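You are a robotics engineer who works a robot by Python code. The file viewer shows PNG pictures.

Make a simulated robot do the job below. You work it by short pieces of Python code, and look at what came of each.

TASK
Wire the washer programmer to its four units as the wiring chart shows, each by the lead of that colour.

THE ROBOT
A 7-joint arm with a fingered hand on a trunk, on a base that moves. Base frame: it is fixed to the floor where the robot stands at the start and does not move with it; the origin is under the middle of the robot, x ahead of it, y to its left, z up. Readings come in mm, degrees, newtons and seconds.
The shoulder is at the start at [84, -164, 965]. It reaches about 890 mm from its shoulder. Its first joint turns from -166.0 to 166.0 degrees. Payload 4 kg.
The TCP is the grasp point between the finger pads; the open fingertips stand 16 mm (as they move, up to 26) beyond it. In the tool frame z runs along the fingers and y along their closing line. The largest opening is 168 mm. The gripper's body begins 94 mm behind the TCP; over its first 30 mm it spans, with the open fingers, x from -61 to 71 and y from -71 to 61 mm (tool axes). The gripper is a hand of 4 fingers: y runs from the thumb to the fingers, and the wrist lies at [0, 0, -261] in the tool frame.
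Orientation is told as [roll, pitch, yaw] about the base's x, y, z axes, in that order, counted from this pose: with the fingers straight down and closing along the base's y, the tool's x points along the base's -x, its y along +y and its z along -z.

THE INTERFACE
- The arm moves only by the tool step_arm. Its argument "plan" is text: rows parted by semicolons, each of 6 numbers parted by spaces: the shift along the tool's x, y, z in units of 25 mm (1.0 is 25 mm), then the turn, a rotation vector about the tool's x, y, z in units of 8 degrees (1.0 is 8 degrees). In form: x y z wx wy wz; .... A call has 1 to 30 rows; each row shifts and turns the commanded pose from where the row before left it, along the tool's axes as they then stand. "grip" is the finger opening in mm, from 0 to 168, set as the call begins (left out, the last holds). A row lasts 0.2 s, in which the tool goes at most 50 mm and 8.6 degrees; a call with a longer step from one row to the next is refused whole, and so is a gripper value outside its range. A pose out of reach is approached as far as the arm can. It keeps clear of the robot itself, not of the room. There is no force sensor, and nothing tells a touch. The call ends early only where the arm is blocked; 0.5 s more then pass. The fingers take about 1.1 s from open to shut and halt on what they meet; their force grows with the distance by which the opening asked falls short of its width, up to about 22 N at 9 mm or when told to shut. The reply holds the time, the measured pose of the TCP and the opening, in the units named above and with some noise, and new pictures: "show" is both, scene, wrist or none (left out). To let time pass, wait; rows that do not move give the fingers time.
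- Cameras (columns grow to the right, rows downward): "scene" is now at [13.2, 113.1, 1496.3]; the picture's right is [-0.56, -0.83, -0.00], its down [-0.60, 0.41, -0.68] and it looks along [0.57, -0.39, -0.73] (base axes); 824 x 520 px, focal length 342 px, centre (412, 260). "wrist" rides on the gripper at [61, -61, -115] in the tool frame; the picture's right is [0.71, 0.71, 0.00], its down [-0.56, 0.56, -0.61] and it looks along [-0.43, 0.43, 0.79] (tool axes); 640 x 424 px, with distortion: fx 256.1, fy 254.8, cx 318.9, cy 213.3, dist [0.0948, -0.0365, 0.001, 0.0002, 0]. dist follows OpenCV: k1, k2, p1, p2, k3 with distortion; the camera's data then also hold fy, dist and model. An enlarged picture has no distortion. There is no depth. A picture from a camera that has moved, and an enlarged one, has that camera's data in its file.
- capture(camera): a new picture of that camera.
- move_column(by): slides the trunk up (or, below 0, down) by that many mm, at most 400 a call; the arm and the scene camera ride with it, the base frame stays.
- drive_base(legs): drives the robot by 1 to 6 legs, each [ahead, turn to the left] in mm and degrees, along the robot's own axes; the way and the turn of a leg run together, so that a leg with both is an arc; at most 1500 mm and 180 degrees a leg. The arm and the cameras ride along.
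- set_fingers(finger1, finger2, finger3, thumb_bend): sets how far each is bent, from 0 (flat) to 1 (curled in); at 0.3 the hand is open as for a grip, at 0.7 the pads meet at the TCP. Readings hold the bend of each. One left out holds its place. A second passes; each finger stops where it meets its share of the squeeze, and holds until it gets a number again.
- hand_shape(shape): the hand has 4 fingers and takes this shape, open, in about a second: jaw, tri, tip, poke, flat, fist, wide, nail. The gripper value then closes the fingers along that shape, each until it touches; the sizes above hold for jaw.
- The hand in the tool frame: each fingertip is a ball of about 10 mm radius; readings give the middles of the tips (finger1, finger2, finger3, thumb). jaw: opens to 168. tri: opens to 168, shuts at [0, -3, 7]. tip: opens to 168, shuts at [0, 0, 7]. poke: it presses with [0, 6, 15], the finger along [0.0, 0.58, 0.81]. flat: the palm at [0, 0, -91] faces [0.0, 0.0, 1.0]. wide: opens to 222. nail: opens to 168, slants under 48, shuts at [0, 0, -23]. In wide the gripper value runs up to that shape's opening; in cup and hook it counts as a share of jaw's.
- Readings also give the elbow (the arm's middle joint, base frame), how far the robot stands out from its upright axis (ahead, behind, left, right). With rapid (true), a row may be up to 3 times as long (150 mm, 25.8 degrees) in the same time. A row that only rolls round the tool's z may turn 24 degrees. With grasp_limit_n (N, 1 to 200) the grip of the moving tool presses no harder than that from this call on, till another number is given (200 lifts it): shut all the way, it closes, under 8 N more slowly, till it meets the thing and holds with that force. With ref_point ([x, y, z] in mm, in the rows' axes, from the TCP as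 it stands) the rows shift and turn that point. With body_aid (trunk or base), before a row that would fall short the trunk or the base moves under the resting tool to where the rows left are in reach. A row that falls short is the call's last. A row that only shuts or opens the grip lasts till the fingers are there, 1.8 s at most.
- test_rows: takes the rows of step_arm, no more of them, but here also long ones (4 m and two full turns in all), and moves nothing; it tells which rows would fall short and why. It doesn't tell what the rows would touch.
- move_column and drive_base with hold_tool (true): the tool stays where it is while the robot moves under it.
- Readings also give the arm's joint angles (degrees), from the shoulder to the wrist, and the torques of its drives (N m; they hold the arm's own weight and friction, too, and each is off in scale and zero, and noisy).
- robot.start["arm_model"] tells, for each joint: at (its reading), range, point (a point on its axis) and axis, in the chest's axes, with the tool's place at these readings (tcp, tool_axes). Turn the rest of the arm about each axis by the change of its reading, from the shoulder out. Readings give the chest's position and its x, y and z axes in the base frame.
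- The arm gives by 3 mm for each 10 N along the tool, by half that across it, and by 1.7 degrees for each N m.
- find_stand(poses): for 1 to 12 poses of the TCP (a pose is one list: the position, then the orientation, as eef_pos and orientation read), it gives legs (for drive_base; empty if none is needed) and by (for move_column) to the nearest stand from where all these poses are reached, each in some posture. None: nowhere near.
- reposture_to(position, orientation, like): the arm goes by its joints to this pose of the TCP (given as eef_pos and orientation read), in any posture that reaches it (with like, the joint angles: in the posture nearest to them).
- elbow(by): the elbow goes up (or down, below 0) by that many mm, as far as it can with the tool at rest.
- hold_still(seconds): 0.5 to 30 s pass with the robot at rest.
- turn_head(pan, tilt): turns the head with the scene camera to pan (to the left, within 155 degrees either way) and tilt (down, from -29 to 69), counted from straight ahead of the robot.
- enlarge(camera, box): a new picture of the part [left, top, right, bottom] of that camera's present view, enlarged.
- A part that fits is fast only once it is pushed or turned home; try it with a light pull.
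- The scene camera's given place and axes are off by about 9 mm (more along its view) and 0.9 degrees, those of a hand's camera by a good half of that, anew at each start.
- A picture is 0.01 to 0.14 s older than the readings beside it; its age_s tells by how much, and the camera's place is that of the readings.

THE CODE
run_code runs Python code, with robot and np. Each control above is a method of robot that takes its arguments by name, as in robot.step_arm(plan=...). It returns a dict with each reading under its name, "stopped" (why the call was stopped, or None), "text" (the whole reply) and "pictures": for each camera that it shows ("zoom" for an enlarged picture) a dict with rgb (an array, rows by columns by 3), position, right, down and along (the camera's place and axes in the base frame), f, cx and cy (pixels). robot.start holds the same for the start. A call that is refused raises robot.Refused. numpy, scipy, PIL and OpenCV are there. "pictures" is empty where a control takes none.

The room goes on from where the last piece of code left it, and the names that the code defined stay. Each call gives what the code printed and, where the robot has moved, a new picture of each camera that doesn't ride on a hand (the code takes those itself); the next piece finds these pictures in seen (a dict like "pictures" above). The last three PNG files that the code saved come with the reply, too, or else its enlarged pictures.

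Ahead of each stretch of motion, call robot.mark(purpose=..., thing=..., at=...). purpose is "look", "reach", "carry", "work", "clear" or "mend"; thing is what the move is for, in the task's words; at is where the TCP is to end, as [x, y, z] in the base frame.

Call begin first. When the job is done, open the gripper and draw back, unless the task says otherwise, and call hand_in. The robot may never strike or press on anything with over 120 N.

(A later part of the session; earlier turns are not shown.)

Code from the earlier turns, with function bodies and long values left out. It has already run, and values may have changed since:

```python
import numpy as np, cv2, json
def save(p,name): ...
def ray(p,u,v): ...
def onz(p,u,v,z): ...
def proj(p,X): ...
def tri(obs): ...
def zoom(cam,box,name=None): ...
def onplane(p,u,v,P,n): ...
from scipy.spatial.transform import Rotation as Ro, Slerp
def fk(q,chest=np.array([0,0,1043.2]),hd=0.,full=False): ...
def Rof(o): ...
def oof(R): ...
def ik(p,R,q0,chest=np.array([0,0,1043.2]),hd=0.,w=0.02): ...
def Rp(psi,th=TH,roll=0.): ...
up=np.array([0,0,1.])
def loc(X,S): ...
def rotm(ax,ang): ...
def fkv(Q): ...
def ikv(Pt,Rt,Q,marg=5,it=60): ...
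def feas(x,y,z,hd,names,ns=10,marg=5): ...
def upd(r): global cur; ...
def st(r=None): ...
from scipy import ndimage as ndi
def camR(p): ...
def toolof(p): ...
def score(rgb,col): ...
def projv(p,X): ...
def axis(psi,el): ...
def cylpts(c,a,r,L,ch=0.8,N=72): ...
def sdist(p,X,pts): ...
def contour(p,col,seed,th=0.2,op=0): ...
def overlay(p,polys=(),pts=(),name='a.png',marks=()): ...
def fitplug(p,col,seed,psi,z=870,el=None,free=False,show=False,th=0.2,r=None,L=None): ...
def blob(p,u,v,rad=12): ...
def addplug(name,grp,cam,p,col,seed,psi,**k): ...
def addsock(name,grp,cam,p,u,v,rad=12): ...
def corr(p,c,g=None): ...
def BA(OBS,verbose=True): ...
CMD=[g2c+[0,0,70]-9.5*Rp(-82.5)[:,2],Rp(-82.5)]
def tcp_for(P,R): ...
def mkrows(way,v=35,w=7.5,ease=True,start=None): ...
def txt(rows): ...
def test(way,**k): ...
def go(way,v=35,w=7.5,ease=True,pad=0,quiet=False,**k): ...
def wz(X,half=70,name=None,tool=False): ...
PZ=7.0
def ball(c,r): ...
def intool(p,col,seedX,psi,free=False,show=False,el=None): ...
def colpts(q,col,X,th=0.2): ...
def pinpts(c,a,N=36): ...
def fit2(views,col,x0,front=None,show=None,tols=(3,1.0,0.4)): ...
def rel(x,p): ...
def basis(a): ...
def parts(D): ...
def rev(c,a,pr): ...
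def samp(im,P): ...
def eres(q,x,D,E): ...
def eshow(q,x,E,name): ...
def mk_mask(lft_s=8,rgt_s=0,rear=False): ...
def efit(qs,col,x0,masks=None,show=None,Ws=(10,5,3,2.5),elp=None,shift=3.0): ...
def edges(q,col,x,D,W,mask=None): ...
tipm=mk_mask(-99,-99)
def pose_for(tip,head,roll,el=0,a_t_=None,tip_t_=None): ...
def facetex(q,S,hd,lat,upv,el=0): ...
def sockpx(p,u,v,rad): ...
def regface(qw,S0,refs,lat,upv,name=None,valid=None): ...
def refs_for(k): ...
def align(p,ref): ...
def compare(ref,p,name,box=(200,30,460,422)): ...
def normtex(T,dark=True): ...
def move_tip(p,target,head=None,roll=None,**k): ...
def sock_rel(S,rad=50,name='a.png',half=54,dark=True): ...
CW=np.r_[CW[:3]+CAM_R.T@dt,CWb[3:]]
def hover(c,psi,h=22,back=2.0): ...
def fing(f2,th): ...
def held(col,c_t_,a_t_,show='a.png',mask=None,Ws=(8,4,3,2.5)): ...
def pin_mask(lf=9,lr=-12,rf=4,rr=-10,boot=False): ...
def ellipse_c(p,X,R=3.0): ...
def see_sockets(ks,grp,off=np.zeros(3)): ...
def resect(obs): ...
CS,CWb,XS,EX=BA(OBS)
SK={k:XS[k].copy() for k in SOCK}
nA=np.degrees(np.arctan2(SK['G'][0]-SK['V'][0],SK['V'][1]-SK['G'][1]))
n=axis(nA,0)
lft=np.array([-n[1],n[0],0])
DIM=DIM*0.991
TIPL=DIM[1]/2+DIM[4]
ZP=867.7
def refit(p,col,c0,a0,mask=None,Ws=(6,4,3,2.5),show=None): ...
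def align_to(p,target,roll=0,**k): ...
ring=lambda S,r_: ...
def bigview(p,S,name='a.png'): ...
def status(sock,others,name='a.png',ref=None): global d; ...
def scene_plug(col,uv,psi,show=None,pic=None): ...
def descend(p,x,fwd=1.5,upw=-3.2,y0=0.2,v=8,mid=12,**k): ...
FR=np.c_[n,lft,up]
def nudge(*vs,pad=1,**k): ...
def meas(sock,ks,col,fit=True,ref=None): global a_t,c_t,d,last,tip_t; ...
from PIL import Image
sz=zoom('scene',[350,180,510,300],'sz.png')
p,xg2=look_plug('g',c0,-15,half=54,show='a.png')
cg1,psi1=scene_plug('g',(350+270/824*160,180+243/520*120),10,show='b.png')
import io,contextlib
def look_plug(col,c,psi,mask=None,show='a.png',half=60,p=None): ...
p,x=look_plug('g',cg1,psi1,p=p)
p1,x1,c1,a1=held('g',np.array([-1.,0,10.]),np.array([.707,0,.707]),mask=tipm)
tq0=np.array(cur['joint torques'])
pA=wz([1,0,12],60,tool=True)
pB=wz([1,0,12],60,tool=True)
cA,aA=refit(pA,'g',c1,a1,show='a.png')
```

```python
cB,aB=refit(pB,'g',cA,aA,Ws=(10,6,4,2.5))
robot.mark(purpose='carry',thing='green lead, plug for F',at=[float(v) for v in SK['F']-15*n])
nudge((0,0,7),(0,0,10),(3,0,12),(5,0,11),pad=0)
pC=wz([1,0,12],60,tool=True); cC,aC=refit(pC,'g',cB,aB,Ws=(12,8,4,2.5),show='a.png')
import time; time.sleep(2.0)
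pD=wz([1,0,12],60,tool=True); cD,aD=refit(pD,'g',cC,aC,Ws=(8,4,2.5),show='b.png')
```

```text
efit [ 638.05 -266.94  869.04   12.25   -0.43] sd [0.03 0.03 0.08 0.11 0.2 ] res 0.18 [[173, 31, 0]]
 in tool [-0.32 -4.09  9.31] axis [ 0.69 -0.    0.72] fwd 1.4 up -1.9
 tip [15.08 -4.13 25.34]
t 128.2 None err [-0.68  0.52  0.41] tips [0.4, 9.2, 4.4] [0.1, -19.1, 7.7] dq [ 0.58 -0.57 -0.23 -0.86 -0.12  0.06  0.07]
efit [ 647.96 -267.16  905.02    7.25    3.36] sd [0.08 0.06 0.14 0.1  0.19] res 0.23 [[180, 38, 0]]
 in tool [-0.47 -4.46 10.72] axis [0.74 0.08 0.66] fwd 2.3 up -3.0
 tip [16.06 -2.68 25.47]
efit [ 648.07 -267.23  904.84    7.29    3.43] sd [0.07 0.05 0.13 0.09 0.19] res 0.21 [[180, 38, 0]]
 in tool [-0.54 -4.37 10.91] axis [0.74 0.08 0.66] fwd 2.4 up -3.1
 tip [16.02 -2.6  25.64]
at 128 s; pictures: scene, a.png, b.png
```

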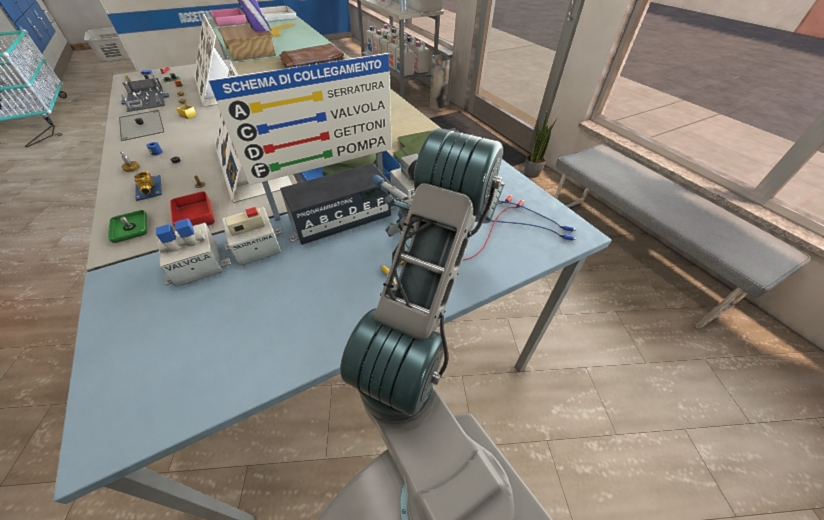

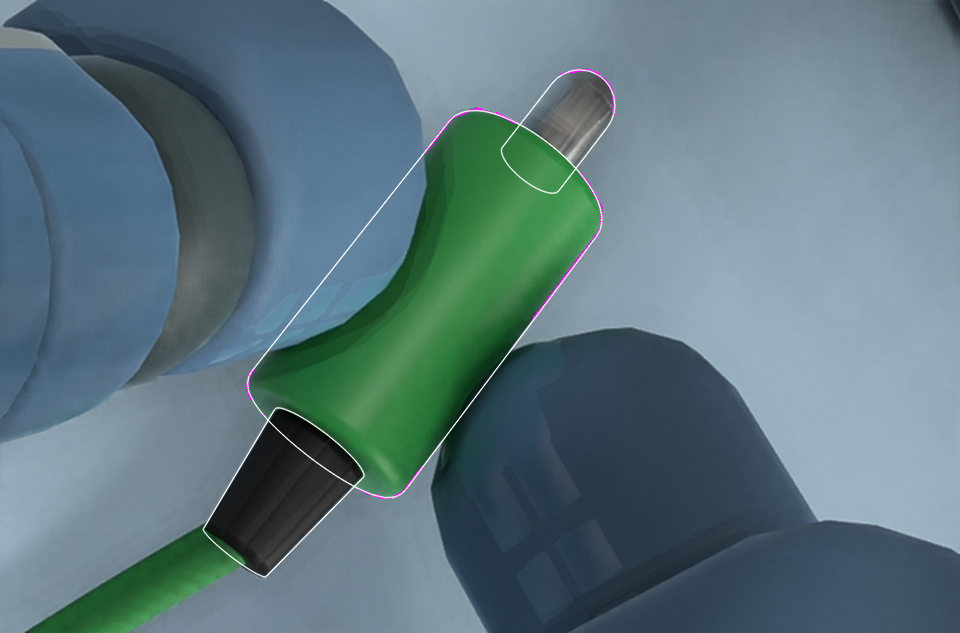

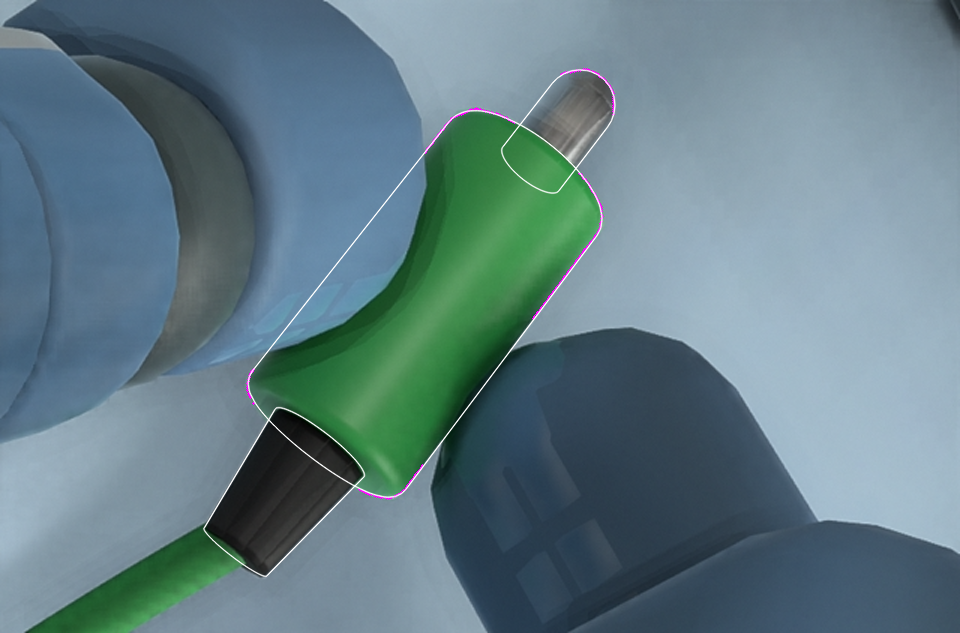

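```python
c_t,a_t=cD,aD; tip_t=c_t+TIPL*a_t; ref=pD
way=[pose_for(SK['F']-22*n+[0,0,0.5],nA,0),pose_for(SK['F']-8*n,nA,0)]
test(way)
go(way,v=18,pad=2)
tq0=np.array(cur['joint torques'])
d=np.zeros(3)
e=meas('F',['D','E','F'],'g',ref=ref)
```

```text
4 rows: every row is in reach
fingertips at the last pose, as now bent (base frame): [[786.0, -281.0, 1012.0], [704.0, -290.0, 907.0], [685.0, -280.0, 965.0], [707.0, -261.0, 905.0]]
t 129.7 err [-0.52 -0.04  1.4 ] [ 0.22 -0.04 -0.01] q [-2.1, 50.5, 39.1, 96.2, -30.1, 12.0, 57.8] 
 bend [0.0, 0.7, 1.0, 0.66] tips [0.4, 9.2, 4.4] [0.1, -19.1, 7.7] chest z 1094.9
D [315.31  89.8 ] r 3.31; E [316.17 204.62] r 3.31; F [320.27 210.59] r 3.30; 
offset [-0.85  0.75  1.44] res [-0.67  1.41 -0.86 -1.48  1.89 -0.2 ]
efit [ 708.18 -277.82  902.23   -5.45    5.04] sd [0.03 0.05 0.1  0.1  0.2 ] res 0.3 [[168, 41, 0]]
 in tool [-0.18 -4.71 10.35] axis [0.8  0.08 0.59] fwd 2.2 up -2.5
tip rel: as held [-7.74 -3.56 -0.76]  by this fit [-7.96 -3.2   1.85]  axis 0.10512863557942431 5.0352717137226035
at 130 s; pictures: scene, a.png, b.png
```

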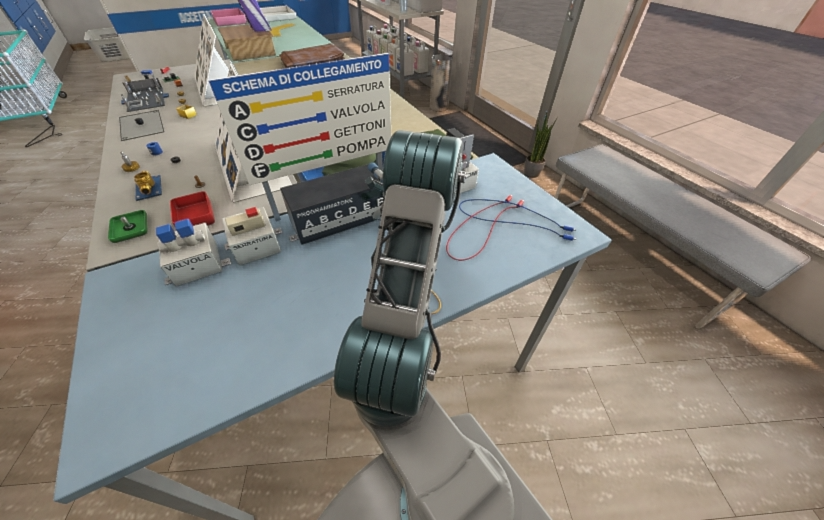

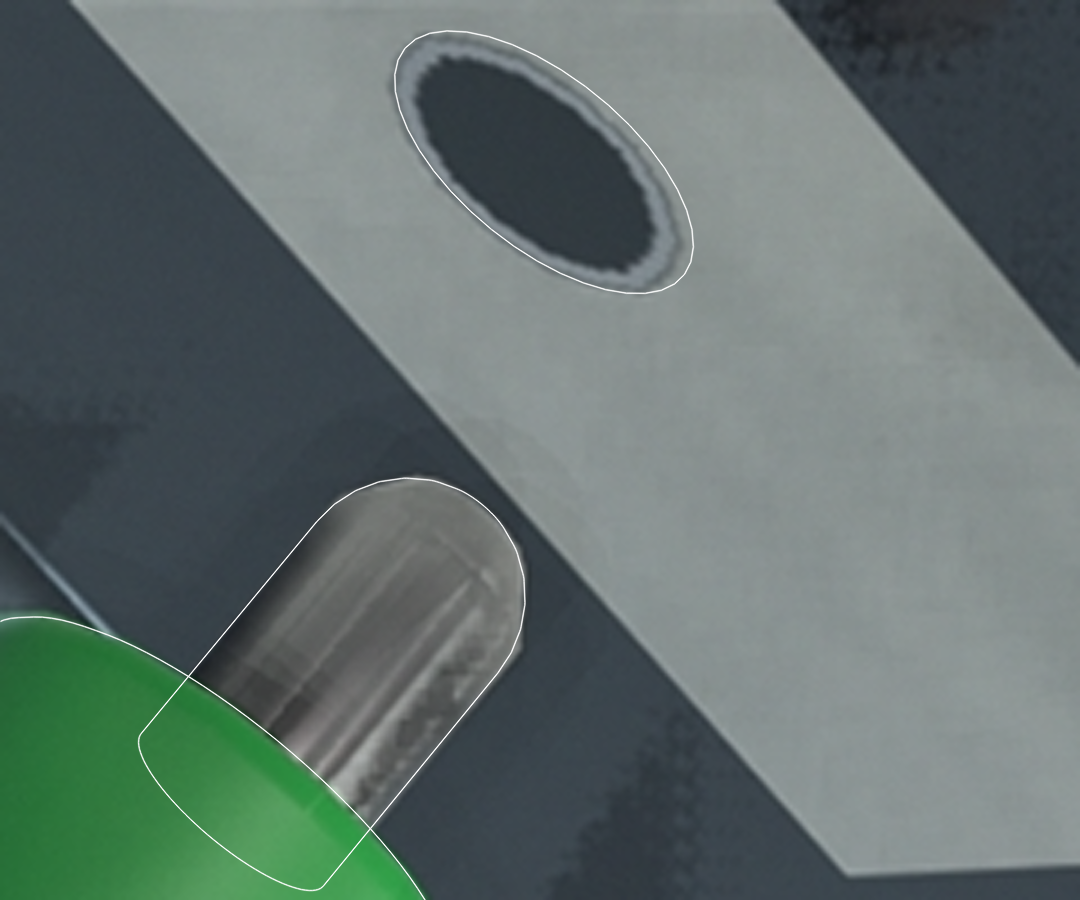

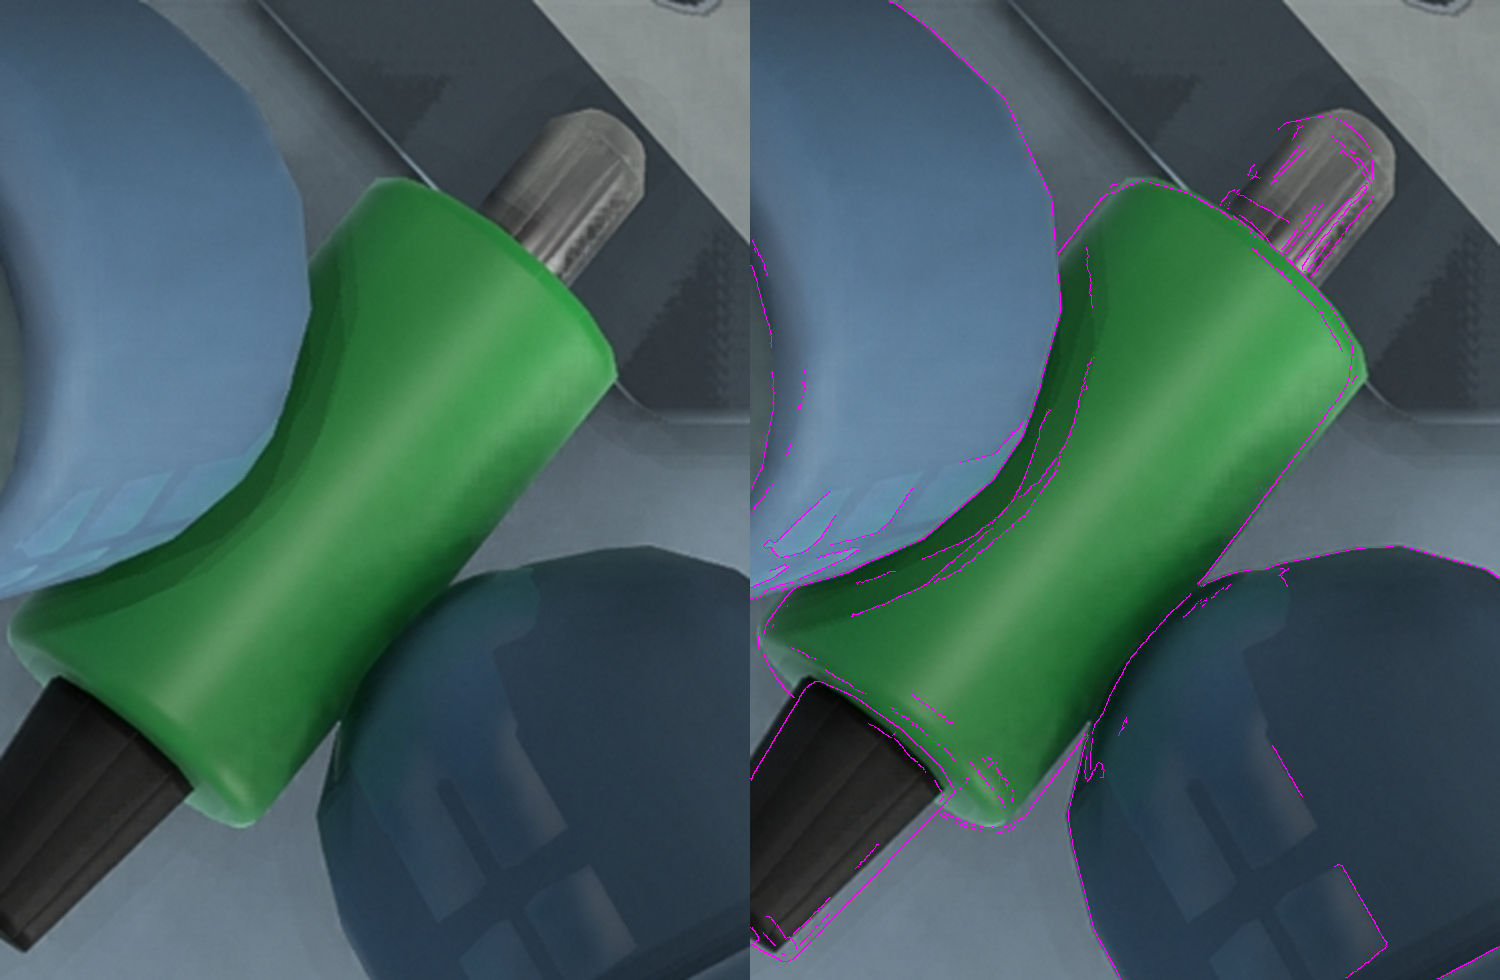

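```python
for i in range(4):
    pp=robot.capture(camera='wrist')['pictures']['wrist']; t,Rt=toolof(pp)
    print(FR.T@(t-CMD[0]),np.degrees(Ro.from_matrix(Rt@CMD[1].T).as_rotvec()))
t,Rt=toolof(last); print('last',FR.T@(t-CMD[0]),np.degrees(Ro.from_matrix(Rt@CMD[1].T).as_rotvec()))
print(loc(CMD[0]+CMD[1]@(cD+TIPL*aD),SK['F']), loc(CMD[0]+CMD[1]@tip_t,SK['F']), d, FR)
```

```text
[-0.59 -2.85  0.66] [ 0.26 -0.02  0.  ]
[-0.59 -2.85  0.66] [ 0.26 -0.02  0.  ]
[-0.59 -2.85  0.66] [ 0.26 -0.02  0.  ]
[-0.59 -2.85  0.66] [ 0.26 -0.02  0.  ]
last [-0.59 -2.85  0.66] [ 0.26 -0.02  0.  ]
[-8.  0.  0.] [-8.22  0.38  2.61] [-0.77  0.83  1.44] [[ 1.   0.1  0. ]
 [-0.1  1.   0. ]
 [ 0.   0.   1. ]]
at 130 s; pictures: none, as the robot has not moved
```

```python
def where():
    pp=robot.capture(camera='wrist')['pictures']['wrist']; t,Rt=toolof(pp); return FR.T@(t-CMD[0])
for i in range(3):
    r=upd(robot.hold_still(seconds=0.5)); print(r['clock'],FR.T@(np.array(r['eef_pos'])-CMD[0]),r['joint angles'],r['joint torques'],r['chest position'],r['fingertips'][1],r['fingertips'][3],where())
```

```text
130.2 [-0.53  0.11  1.5 ] [-2.1, 50.5, 39.1, 96.3, -30.2, 11.9, 57.7] [0.32, 0.66, -14.68, -5.6, -0.98, -0.95, -0.05] [0.1, 0.6, 1094.8] [0.4, 9.2, 4.4] [0.1, -19.1, 7.7] [-0.66 -2.63  0.63]
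130.7 [-0.53  0.11  1.5 ] [-2.1, 50.5, 39.1, 96.3, -30.2, 11.9, 57.7] [0.41, 0.65, -14.68, -5.65, -1.02, -0.96, -0.04] [0.1, 0.6, 1094.8] [0.4, 9.2, 4.4] [0.1, -19.1, 7.7] [-0.65 -2.63  0.63]
131.2 [-0.52  0.01  1.5 ] [-2.1, 50.5, 39.1, 96.3, -30.2, 11.9, 57.7] [0.57, 0.45, -14.48, -5.7, -0.97, -0.95, -0.02] [0.1, 0.6, 1094.8] [0.4, 9.2, 4.4] [0.1, -19.1, 7.7] [-0.64 -2.73  0.63]
at 131 s; pictures: scene
```

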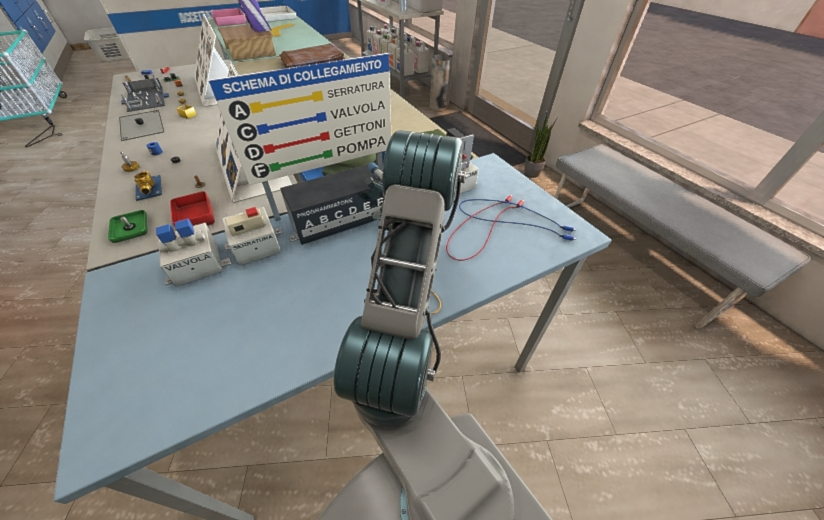

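```python
e=meas('F',['D','E','F'],'g',ref=None); ref=last
align_to(last,SK['F']+d-3.0*n,0,v=4,w=2.5,pad=2)
e=meas('F',['D','E','F'],'g',ref=ref)
```

```text
D [327.12  92.71] r 3.27; E [325.62 212.23] r 3.26; F [322.13 214.7 ] r 3.25; 
offset [-0.67  0.56  1.22] res [-0.9   1.6  -0.84 -1.46  2.15 -0.47]
efit [ 708.16 -277.7   902.2    -5.42    5.27] sd [0.04 0.05 0.1  0.1  0.21] res 0.31 [[171, 41, 0]]
 in tool [-0.18 -4.69 10.36] axis [0.8  0.08 0.59] fwd 2.3 up -2.5
tip rel: as held [-8.19 -2.87  2.06]  by this fit [-8.18 -2.88  2.12]  axis 0.13888781141196915 5.266108802554133
shift [ 5.18  2.88 -2.12] turn 5.3
t 132.5 err [-0.81  0.39 -0.13] [-0.02 -0.04 -0.13] q [-2.0, 46.6, 39.3, 91.5, -25.4, 19.0, 61.5] 
 bend [0.0, 0.7, 1.0, 0.66] tips [0.4, 9.2, 4.4] [0.1, -19.1, 7.7] chest z 1094.9
D [304.  156.9] r 3.29; E [307.35 198.86] r 3.29; F [307.17 202.  ] r 3.27; 
offset [-0.92  2.24  0.83] res [-0.65  1.31 -0.77 -1.31  1.78 -0.27]
efit [ 714.12 -273.33  901.26   -4.95    5.06] sd [0.02 0.05 0.09 0.13 0.31] res 0.32 [[174, 35, 0]]
 in tool [-0.22 -4.5  10.88] axis [0.85 0.06 0.52] fwd 2.6 up -2.9
tip rel: as held [-2.61  0.42 -0.02]  by this fit [-2.41  0.54  1.49]  axis 0.6092021498636928 5.0579979189983035
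at 133 s; pictures: scene, a.png, b.png
```

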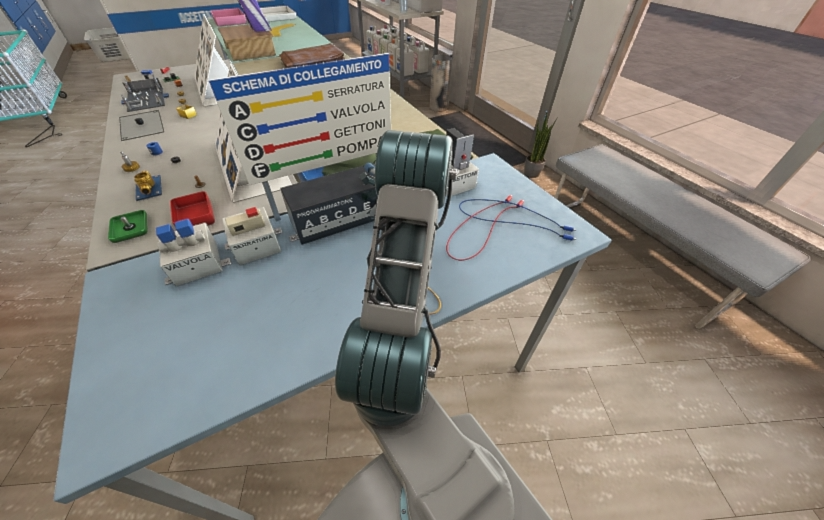

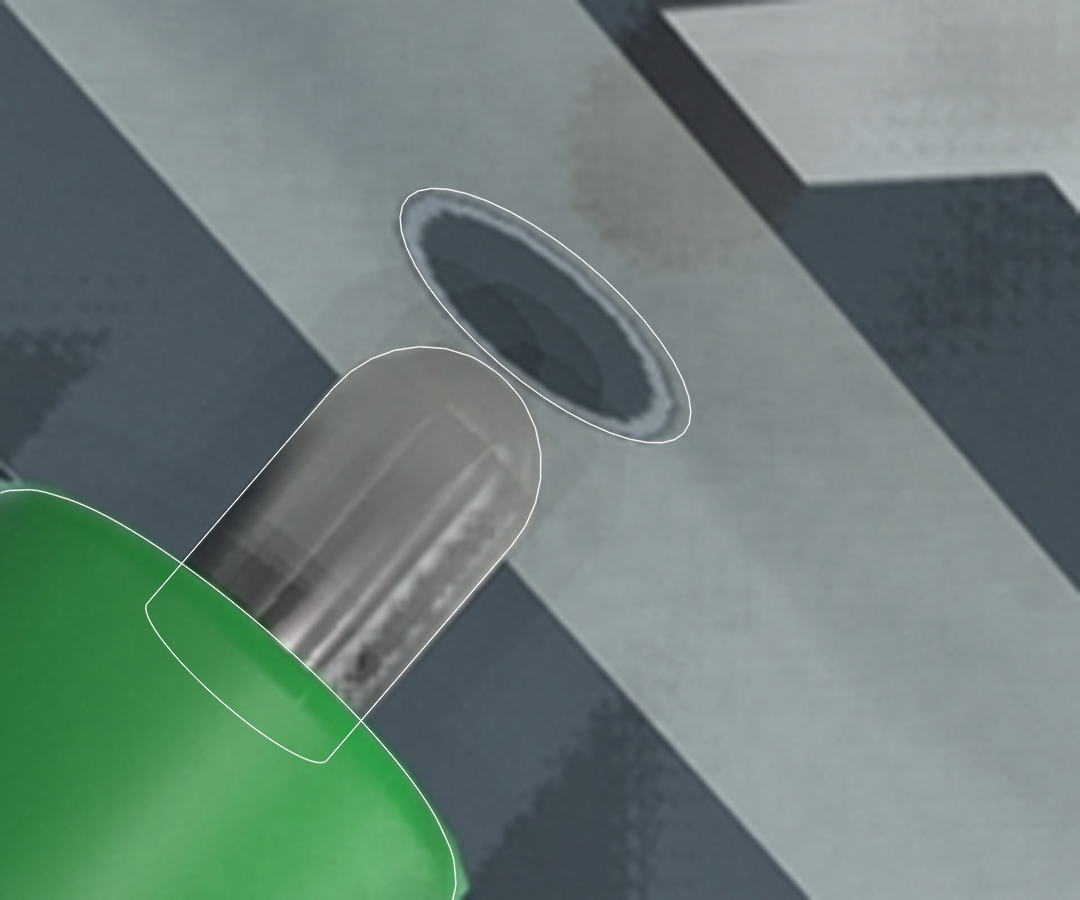

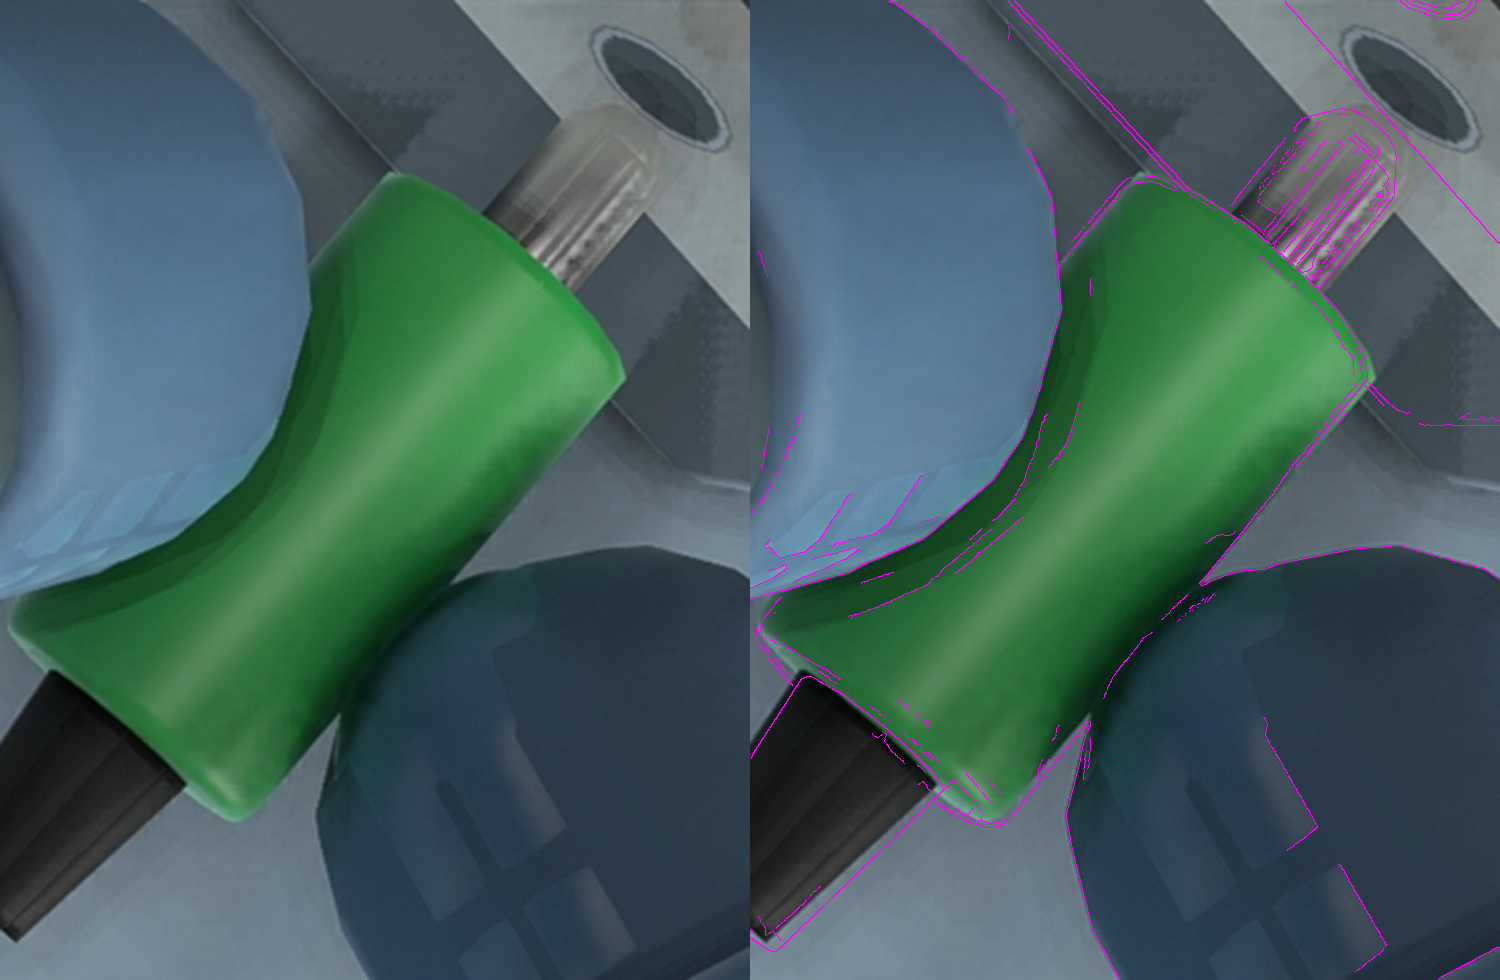

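```python
w=robot.capture(camera='wrist')['pictures']['wrist']
Image.fromarray(w['rgb']).resize((1280,848),Image.LANCZOS).save('w.png')
qs=corr(sz,CS)
for uv in [(243,152),(238,14),(320,127),(319,45)]: print(uv,loc(onplane(qs,*uv,SK['F'],n),SK['F']),loc(onplane(qs,*uv,SK['F'],n),SK['P']))
save(sz,'sz.png')
pe=wz(SK['F']+d-30*lft+[0,0,75],80,'a.png')
```

```text
(243, 152) [  0.   -32.16 -35.5 ] [ -0.1  113.37 -35.51]
(238, 14) [  0.   -32.45  78.31] [ -0.1  113.07  78.29]
(320, 127) [  0.   -93.66 -35.77] [ -0.1   51.87 -35.78]
(319, 45) [  0.   -92.33  34.96] [-0.1  53.19 34.95]
at 133 s; pictures: w.png, sz.png, a.png
```

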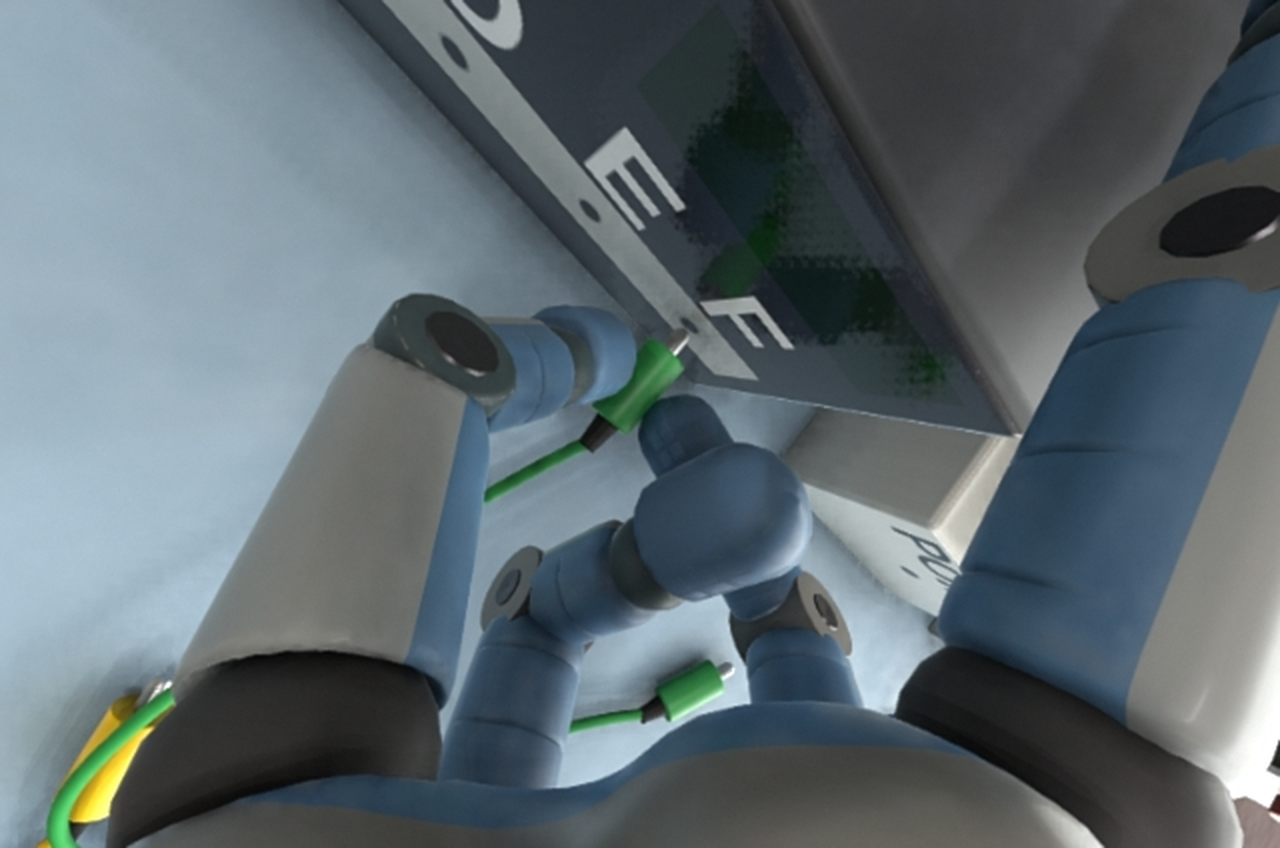

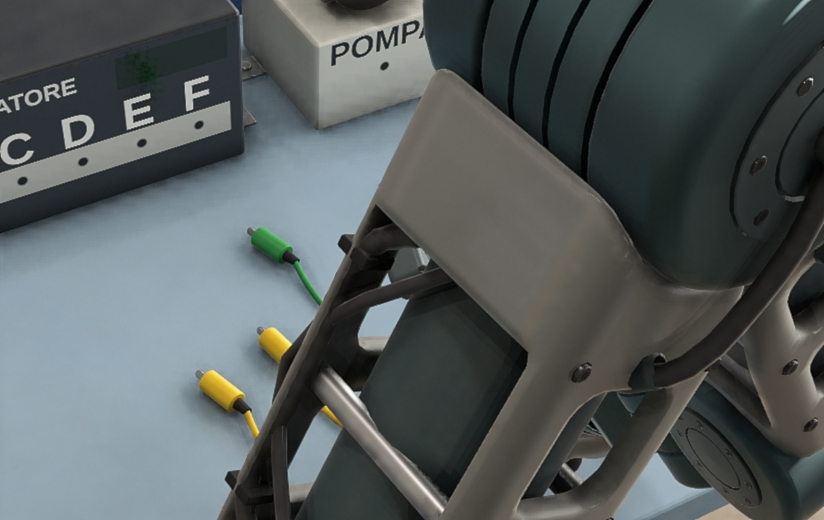

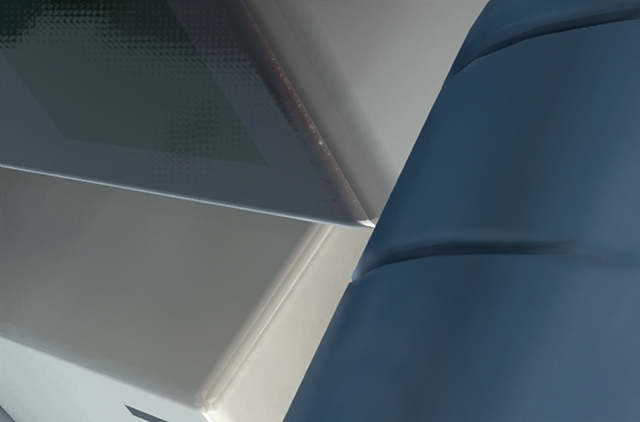

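```python
qw=corr(w,CW)
for uv in [(1015,434),(700,386),(935,527)]: print(uv,loc(onplane(qw,uv[0]/2,uv[1]/2,SK['F']+d,n),SK['F']+d),loc(onplane(qw,uv[0]/2,uv[1]/2,SK['F']+d,n),SK['P']+d))
def nominal():
    a=np.array([.7071,a_t[1],.7071]); return a/np.linalg.norm(a)
def centre_pose(X,roll,head=None):
    """hand at 45 degrees, the plug's middle at X"""
    return pose_for(X,nA if head is None else head,roll,a_t_=nominal(),tip_t_=c_t)
t,Rt=toolof(last); off=CMD[0]-t; print('cmd - camera',FR.T@off)
S=SK['F']+d+off
AN=S+FR@[11,-31,78+6.94]
way=[centre_pose(S+FR@[-33,-5,20],3),centre_pose(S+FR@[-31,-24,85],12),centre_pose(AN+FR@[-22,0,17],15),centre_pose(AN+FR@[0,0,13],15)]
test(way,v=22)
```

```text
(1015, 434) [  0.   -30.29  77.88] [ -0.1  115.24  77.87]
(700, 386) [  0.   -32.23 -31.3 ] [ -0.1  113.3  -31.31]
(935, 527) [  0.   -88.02  36.41] [-0.1  57.51 36.4 ]
cmd - camera [ 0.52  0.52 -0.23]
8 rows: every row is in reach
fingertips at the last pose, as now bent (base frame): [[815.0, -344.0, 1110.0], [741.0, -323.0, 1001.0], [718.0, -327.0, 1058.0], [744.0, -294.0, 1006.0]]
at 133 s; pictures: scene
```

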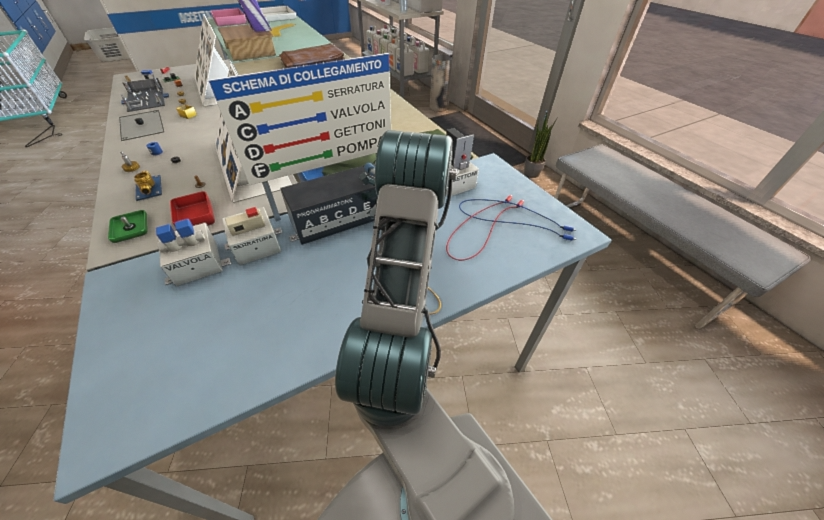

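```python
robot.mark(purpose='mend',thing='green lead, plug for F: seat it deeper in the pinch',at=[float(v) for v in centre_pose(AN,15)[0]])
go(way,v=22,pad=1)
tq0=np.array(cur['joint torques'])
pb=wz([1,0,12],60,tool=True); save(pb,'b.png')
w=robot.capture(camera='wrist')['pictures']['wrist']
Image.fromarray(w['rgb']).resize((1280,848),Image.LANCZOS).save('w.png')
c2,a2=refit(pb,'g',c_t,a_t,Ws=(16,10,6,4,2.5),show='a.png')
```

```text
t 134.5 err [-0.29 -0.83  0.36] [0.03 0.2  0.01] q [13.3, 37.7, 42.2, 73.9, -47.8, 27.2, 84.3] 
 bend [0.0, 0.71, 1.0, 0.66] tips [0.1, 9.1, 2.6] [0.4, -17.2, 6.7] chest z 1094.9
Traceback (most recent call last):
  File "code62", line 4, in refit
    x=efit([corr(p,CW)],col,np.r_[t+Rt@c0,np.degrees(np.arctan2(aw[1],aw[0])),np.degrees(np.arcsin(aw[2]))],[mask or pin_mask()],Ws=Ws,show=[show] if show else None); c,a=rel(x,p); print(' tip',c+TIPL*a); return c,a
  File "code31", line 17, in efit
    s=least_squares(f,x,loss='cauchy',f_scale=max(W/6,.4)); x=s.x
  File "code31", line 16, in <lambda>
    f=lambda y: np.concatenate([eres(sh(i,y),y,DIM,E[i]) for i in range(len(qs))]+[y[5:]/shift]+([[(y[4]-elp[0])/elp[1]]] if elp else []))
                                ~~~~^^^^^^^^^^^^^^^^^^^^
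  File "code30", line 44, in eres
    a=axis(x[3],x[4]); return np.concatenate([sdist(q,rev(x[:3],a,p),e)*w for p,e,w in zip(parts(D),E,(1,.7,.7)) if len(e)])
                              ~~~~~~~~~~~~~~^^^^^^^^^^^^^^^^^^^^^^^^^^^^^^^^^^^^^^^^^^^^^^^^^^^^^^^^^^^^^^^^^^^^^^^^^^^^^^^^
ValueError: need at least one array to concatenate
at 135 s; pictures: scene, b.png, w.png
```

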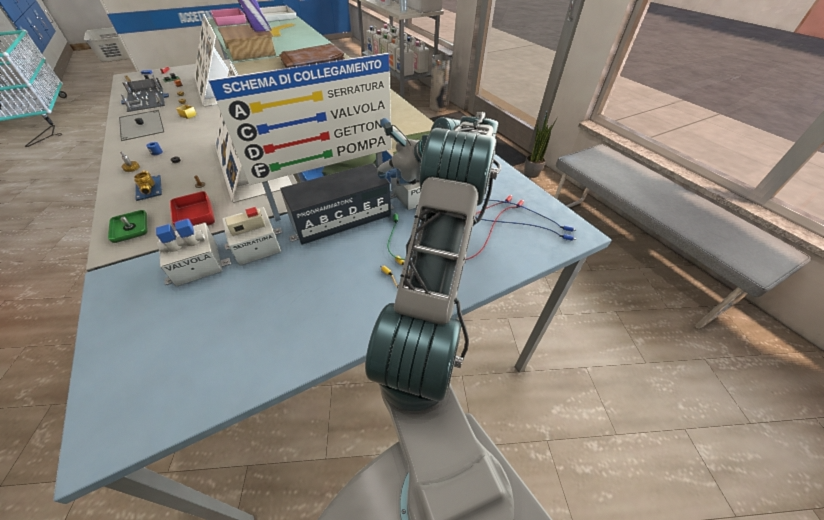

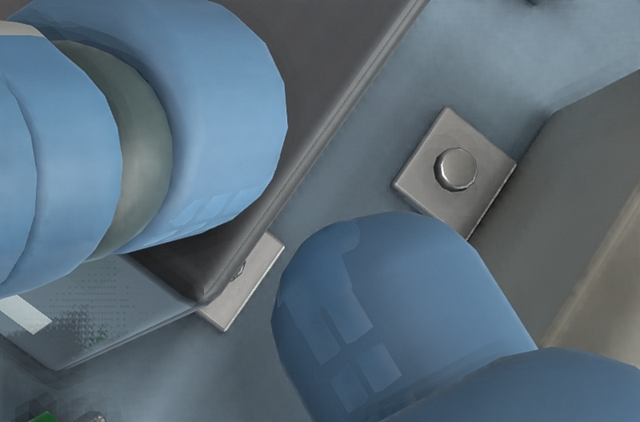

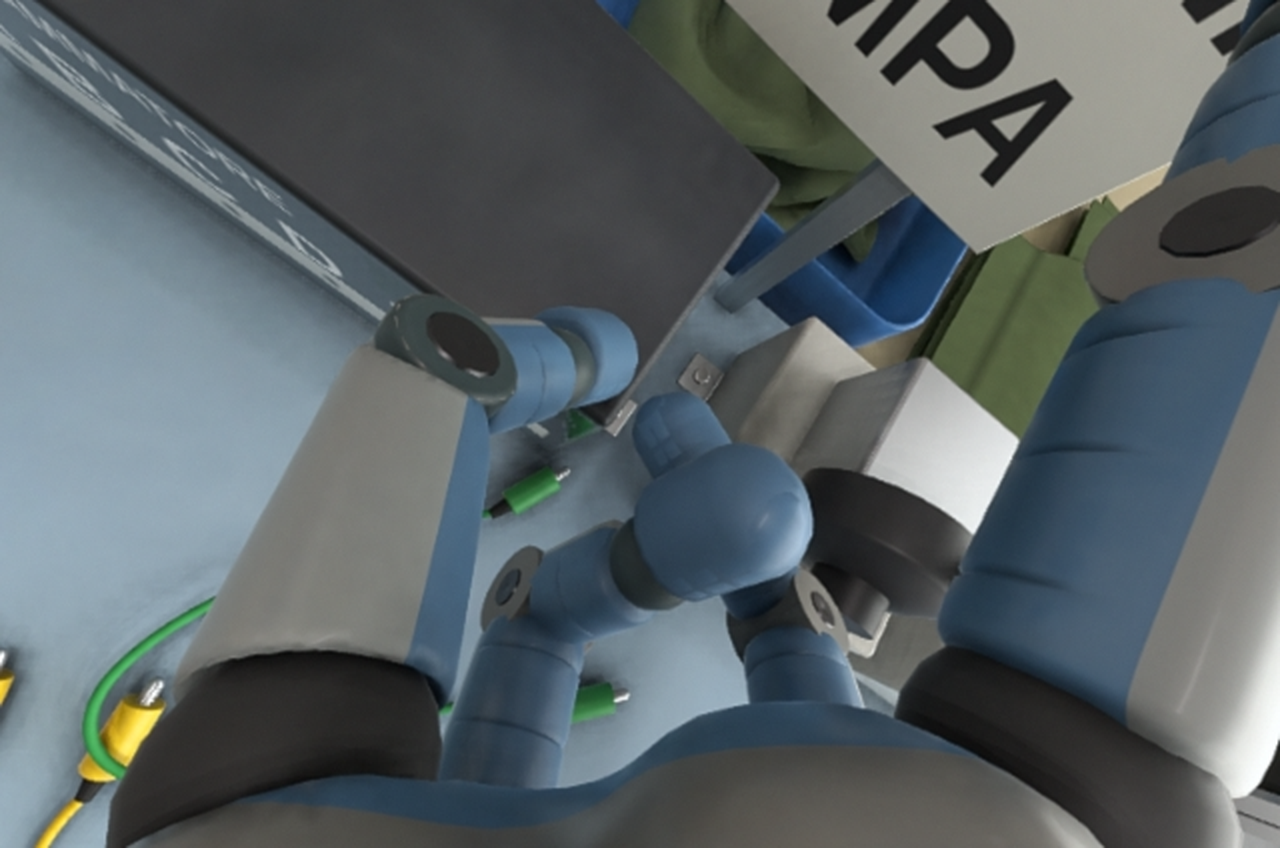

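```python
sz=zoom('scene',[365,105,505,195],'a.png')
sz2=zoom('scene',[350,195,490,285],'b.png')
qw=corr(w,CW); t,Rt=toolof(w)
print('g1',onz(qw,530/2,490/2,ZP))
def tool_on(uv,ax,val,p=w):
    q=corr(p,CW); t,Rt=toolof(p); X=onplane(q,uv[0]/2,uv[1]/2,t+Rt[:,ax]*val,Rt[:,ax]); return Rt.T@(X-t)
for nm,uv,ax,val in [('thumb knuckle',(462,342),0,12),('thumb distal joint',(565,368),0,0),('f2 knuckle',(820,605),0,12),('f3 knuckle',(510,585),1,-12),('f3 distal',(650,560),1,0),('f1 knuckle',(1220,220),1,-12)]:
    print(nm,tool_on(uv,ax,val))
print(cur['fingertips'],cur['bend'])
print({k:v for k,v in cur.items() if k not in('pictures','text')})
```

```text
g1 [ 712.58 -310.32  867.7 ]
thumb knuckle [ 12.   -54.45 -43.44]
thumb distal joint [  0.   -29.23  -7.65]
f2 knuckle [ 12.    44.05 -43.21]
f3 knuckle [-33.07 -12.   -43.68]
f3 distal [ -0.72  -0.   -48.03]
f1 knuckle [ 86.21 -12.   -61.03]
[[130.2, 1.0, -20.2], [0.1, 9.1, 2.6], [23.3, 0.7, -52.2], [0.4, -17.2, 6.7]] [0.0, 0.71, 1.0, 0.66]
{'stopped': None, 'clock': 134.5, 'eef_pos': [738.9, -314.4, 1006.1], 'orientation': [-21.0, 43.8, 163.3], 'finger_gap': 119.6, 'shape': 'fingers', 'bend': [0.0, 0.71, 1.0, 0.66], 'fingertips': [[130.2, 1.0, -20.2], [0.1, 9.1, 2.6], [23.3, 0.7, -52.2], [0.4, -17.2, 6.7]], 'joint angles': [13.3, 37.7, 42.2, 73.9, -47.8, 27.2, 84.3], 'joint torques': [-0.22, 0.77, -15.99, -6.07, -0.79, -1.17, -0.08], 'elbow': [349.0, -193.2, 1264.8], "joints allow a turn about the tool's z of": [80.0, -290.0], 'trunk travel left (down, up)': [-578.0, 12.0], 'robot x, y, heading': [-2.9, 1.7, 0.3], 'stands out': [826.0, 255.0, 267.0, 407.0], 'chest position': [0.1, 0.5, 1094.9], 'chest axes': [[1.0, 0.0, -0.0001], [0.0, 1.0, 0.0001], [0.0001, -0.0001, 1.0]], 'head pan, tilt': [-34.3, 46.8]}
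at 135 s; pictures: a.png, b.png
```

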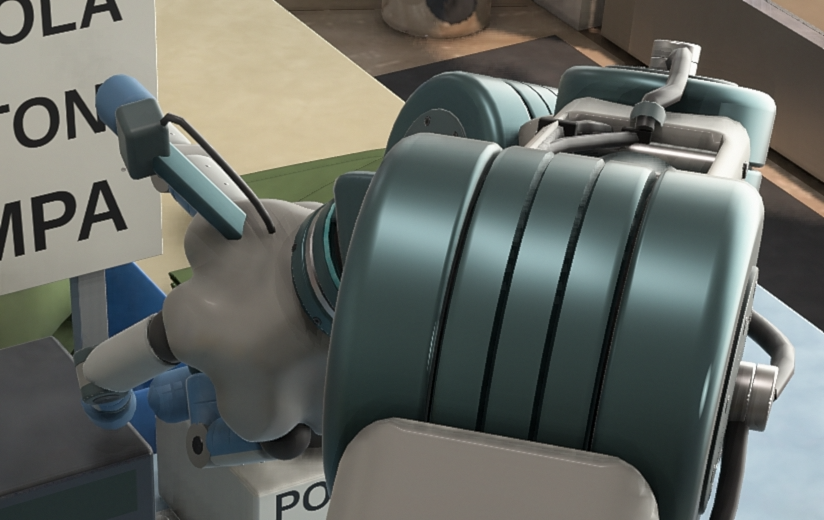

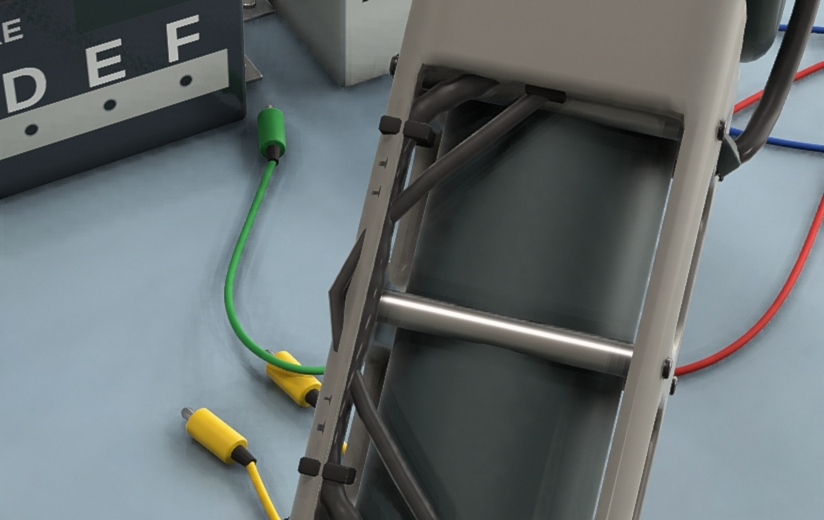

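```python
print('g2 pin tip',onz(qw,629/2,693/2,868.5), xg2[:3]+TIPL*axis(xg2[3],0))
def Rc(psi,th,spin):
    """pitch th back from straight down, then spin about the fingers' axis"""
    return Rp(psi,th)@Ro.from_rotvec([0,0,np.radians(spin)]).as_matrix()
print(Rc(0,80,45)@np.array([.707,-.707,0]))
cg=np.array([632.5,-385,ZP]); psi=-13.8; a=axis(psi,0)
def P_(P,R): return (tcp_for(P,R),R)
R0=Rp(psi,0)
wayA=[P_((690,-332,1012),Rp(-8,33,5)),P_((640,-375,950),Rp(psi,6)),P_(cg-6*a+[0,0,27],R0)]
test(wayA)
wayB=[P_(cg-6*a+[0,0,3],R0),P_(cg-6*a+[0,0,45],Rp(psi,35)),P_(SK['P']-50*n+[0,0,12],Rc(nA,76,45)),P_(SK['P']-20*n+[0,0,4],Rc(nA,78,45))]
rows,_=mkrows(wayA+wayB,v=200,w=40,ease=False); print(robot.test_rows(plan=txt(rows))['text'])
for k in 'ACDFSVG':
    rows,_=mkrows(wayA+wayB[:3]+[P_(SK[k]-50*n+[0,0,12],Rc(nA,76,45)),P_(SK[k]-20*n+[0,0,4],Rc(nA,78,45))],v=200,w=40,ease=False); print(k,robot.test_rows(plan=txt(rows))['text'][:200])
```

```text
g2 pin tip [ 648.66 -407.63  868.5 ] [ 651.75 -388.34  870.41]
[ 0.17 -0.    0.98]
9 rows: every row is in reach
fingertips at the last pose, as now bent (base frame): [[753.0, -415.0, 922.0], [624.0, -391.0, 899.0], [650.0, -389.0, 954.0], [631.0, -366.0, 895.0]]
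every row is in reach
fingertips at the last pose, as now bent (base frame): [[689.0, -513.0, 1002.0], [699.0, -427.0, 901.0], [649.0, -433.0, 934.0], [709.0, -409.0, 918.0]]
A every row is in reach
fingertips at the last pose, as now bent (base frame): [[723.0, -159.0, 1001.0], [734.0, -72.0, 901.0], [684.0, -79.0, 934.0], [743.0, -55.0, 918.0]]
C every row is in reach
fingertips at the last pose, as now bent (base frame): [[715.0, -242.0, 1002.0], [726.0, -156.0, 901.0], [676.0, -162.0, 934.0], [735.0, -138.0, 918.0]]
D every row is in reach
fingertips at the last pose, as now bent (base frame): [[711.0, -284.0, 1001.0], [721.0, -198.0, 900.0], [672.0, -204.0, 934.0], [731.0, -180.0, 918.0]]
F every row is in reach
fingertips at the last pose, as now bent (base frame): [[703.0, -368.0, 1002.0], [713.0, -282.0, 901.0], [663.0, -288.0, 934.0], [723.0, -264.0, 918.0]]
S every row is in reach
fingertips at the last pose, as now bent (base frame): [[737.0, -14.0, 1001.0], [748.0, 72.0, 900.0], [698.0, 65.0, 934.0], [757.0, 89.0, 918.0]]
V every row is in reach
fingertips at the last pose, as now bent (base frame): [[752.0, 135.0, 1001.0], [763.0, 221.0, 901.0], [713.0, 215.0, 934.0], [772.0, 239.0, 918.0]]
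G every row is in reach
fingertips at the last pose, as now bent (base frame): [[674.0, -663.0, 1001.0], [684.0, -576.0, 901.0], [635.0, -583.0, 934.0], [694.0, -559.0, 918.0]]
at 135 s; pictures: scene
```

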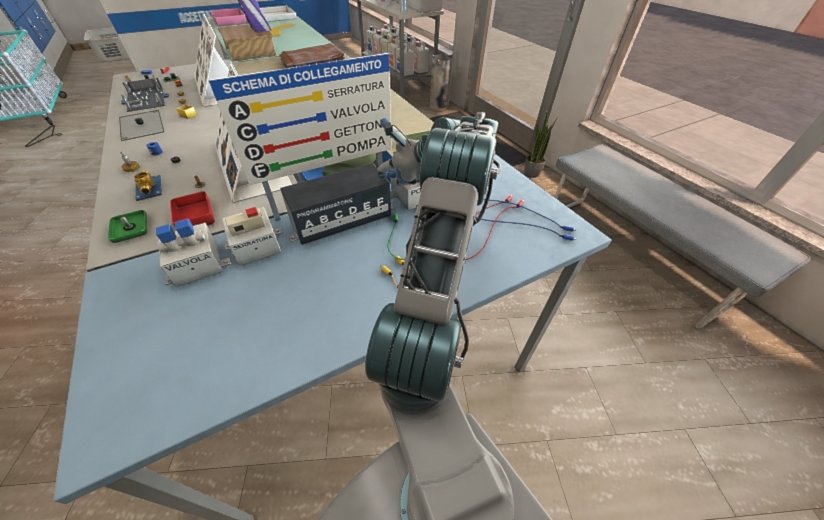

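```python
pz=zoom('wrist',[250,315,358,387],'b.png')
q=corr(pz,CW); 
S_=score(pz['rgb'],'g'); m=ndi.binary_erosion(S_>.2,iterations=10); print(onz(q,*np.array(ndi.center_of_mass(m))[::-1],868.5))
for psi_ in (-15,-35,-50):
    try:
        x=efit([q],'g',np.r_[np.array([648.7,-407.6,868.5])-TIPL*axis(psi_,0),psi_,0],[lambda i,sa,side:(sa>-3) if i==0 else (sa>DIM[1]/2+DIM[4]-2.2 if i==1 else sa>99)],Ws=(16,8,4,2.5),elp=(0,.05),show=['a.png'] if psi_==-35 else None)
    except Exception as e: print(e)
```

```text
[ 637.99 -392.47  868.5 ]
efit [ 637.5  -385.51  876.71  -64.24    0.  ] sd [0.26 0.58 1.3  0.23 0.03] res 0.65 [[59, 24, 0]]
efit [ 650.12 -361.44  931.56  -56.07    0.  ] sd [0.26 0.56 1.22 0.1  0.03] res 0.09 [[103, 23, 0]]
efit [ 636.56 -388.05  870.81  -55.97    0.  ] sd [0.06 0.13 0.28 0.1  0.02] res 0.07 [[157, 27, 0]]
at 135 s; pictures: b.png, a.png
```

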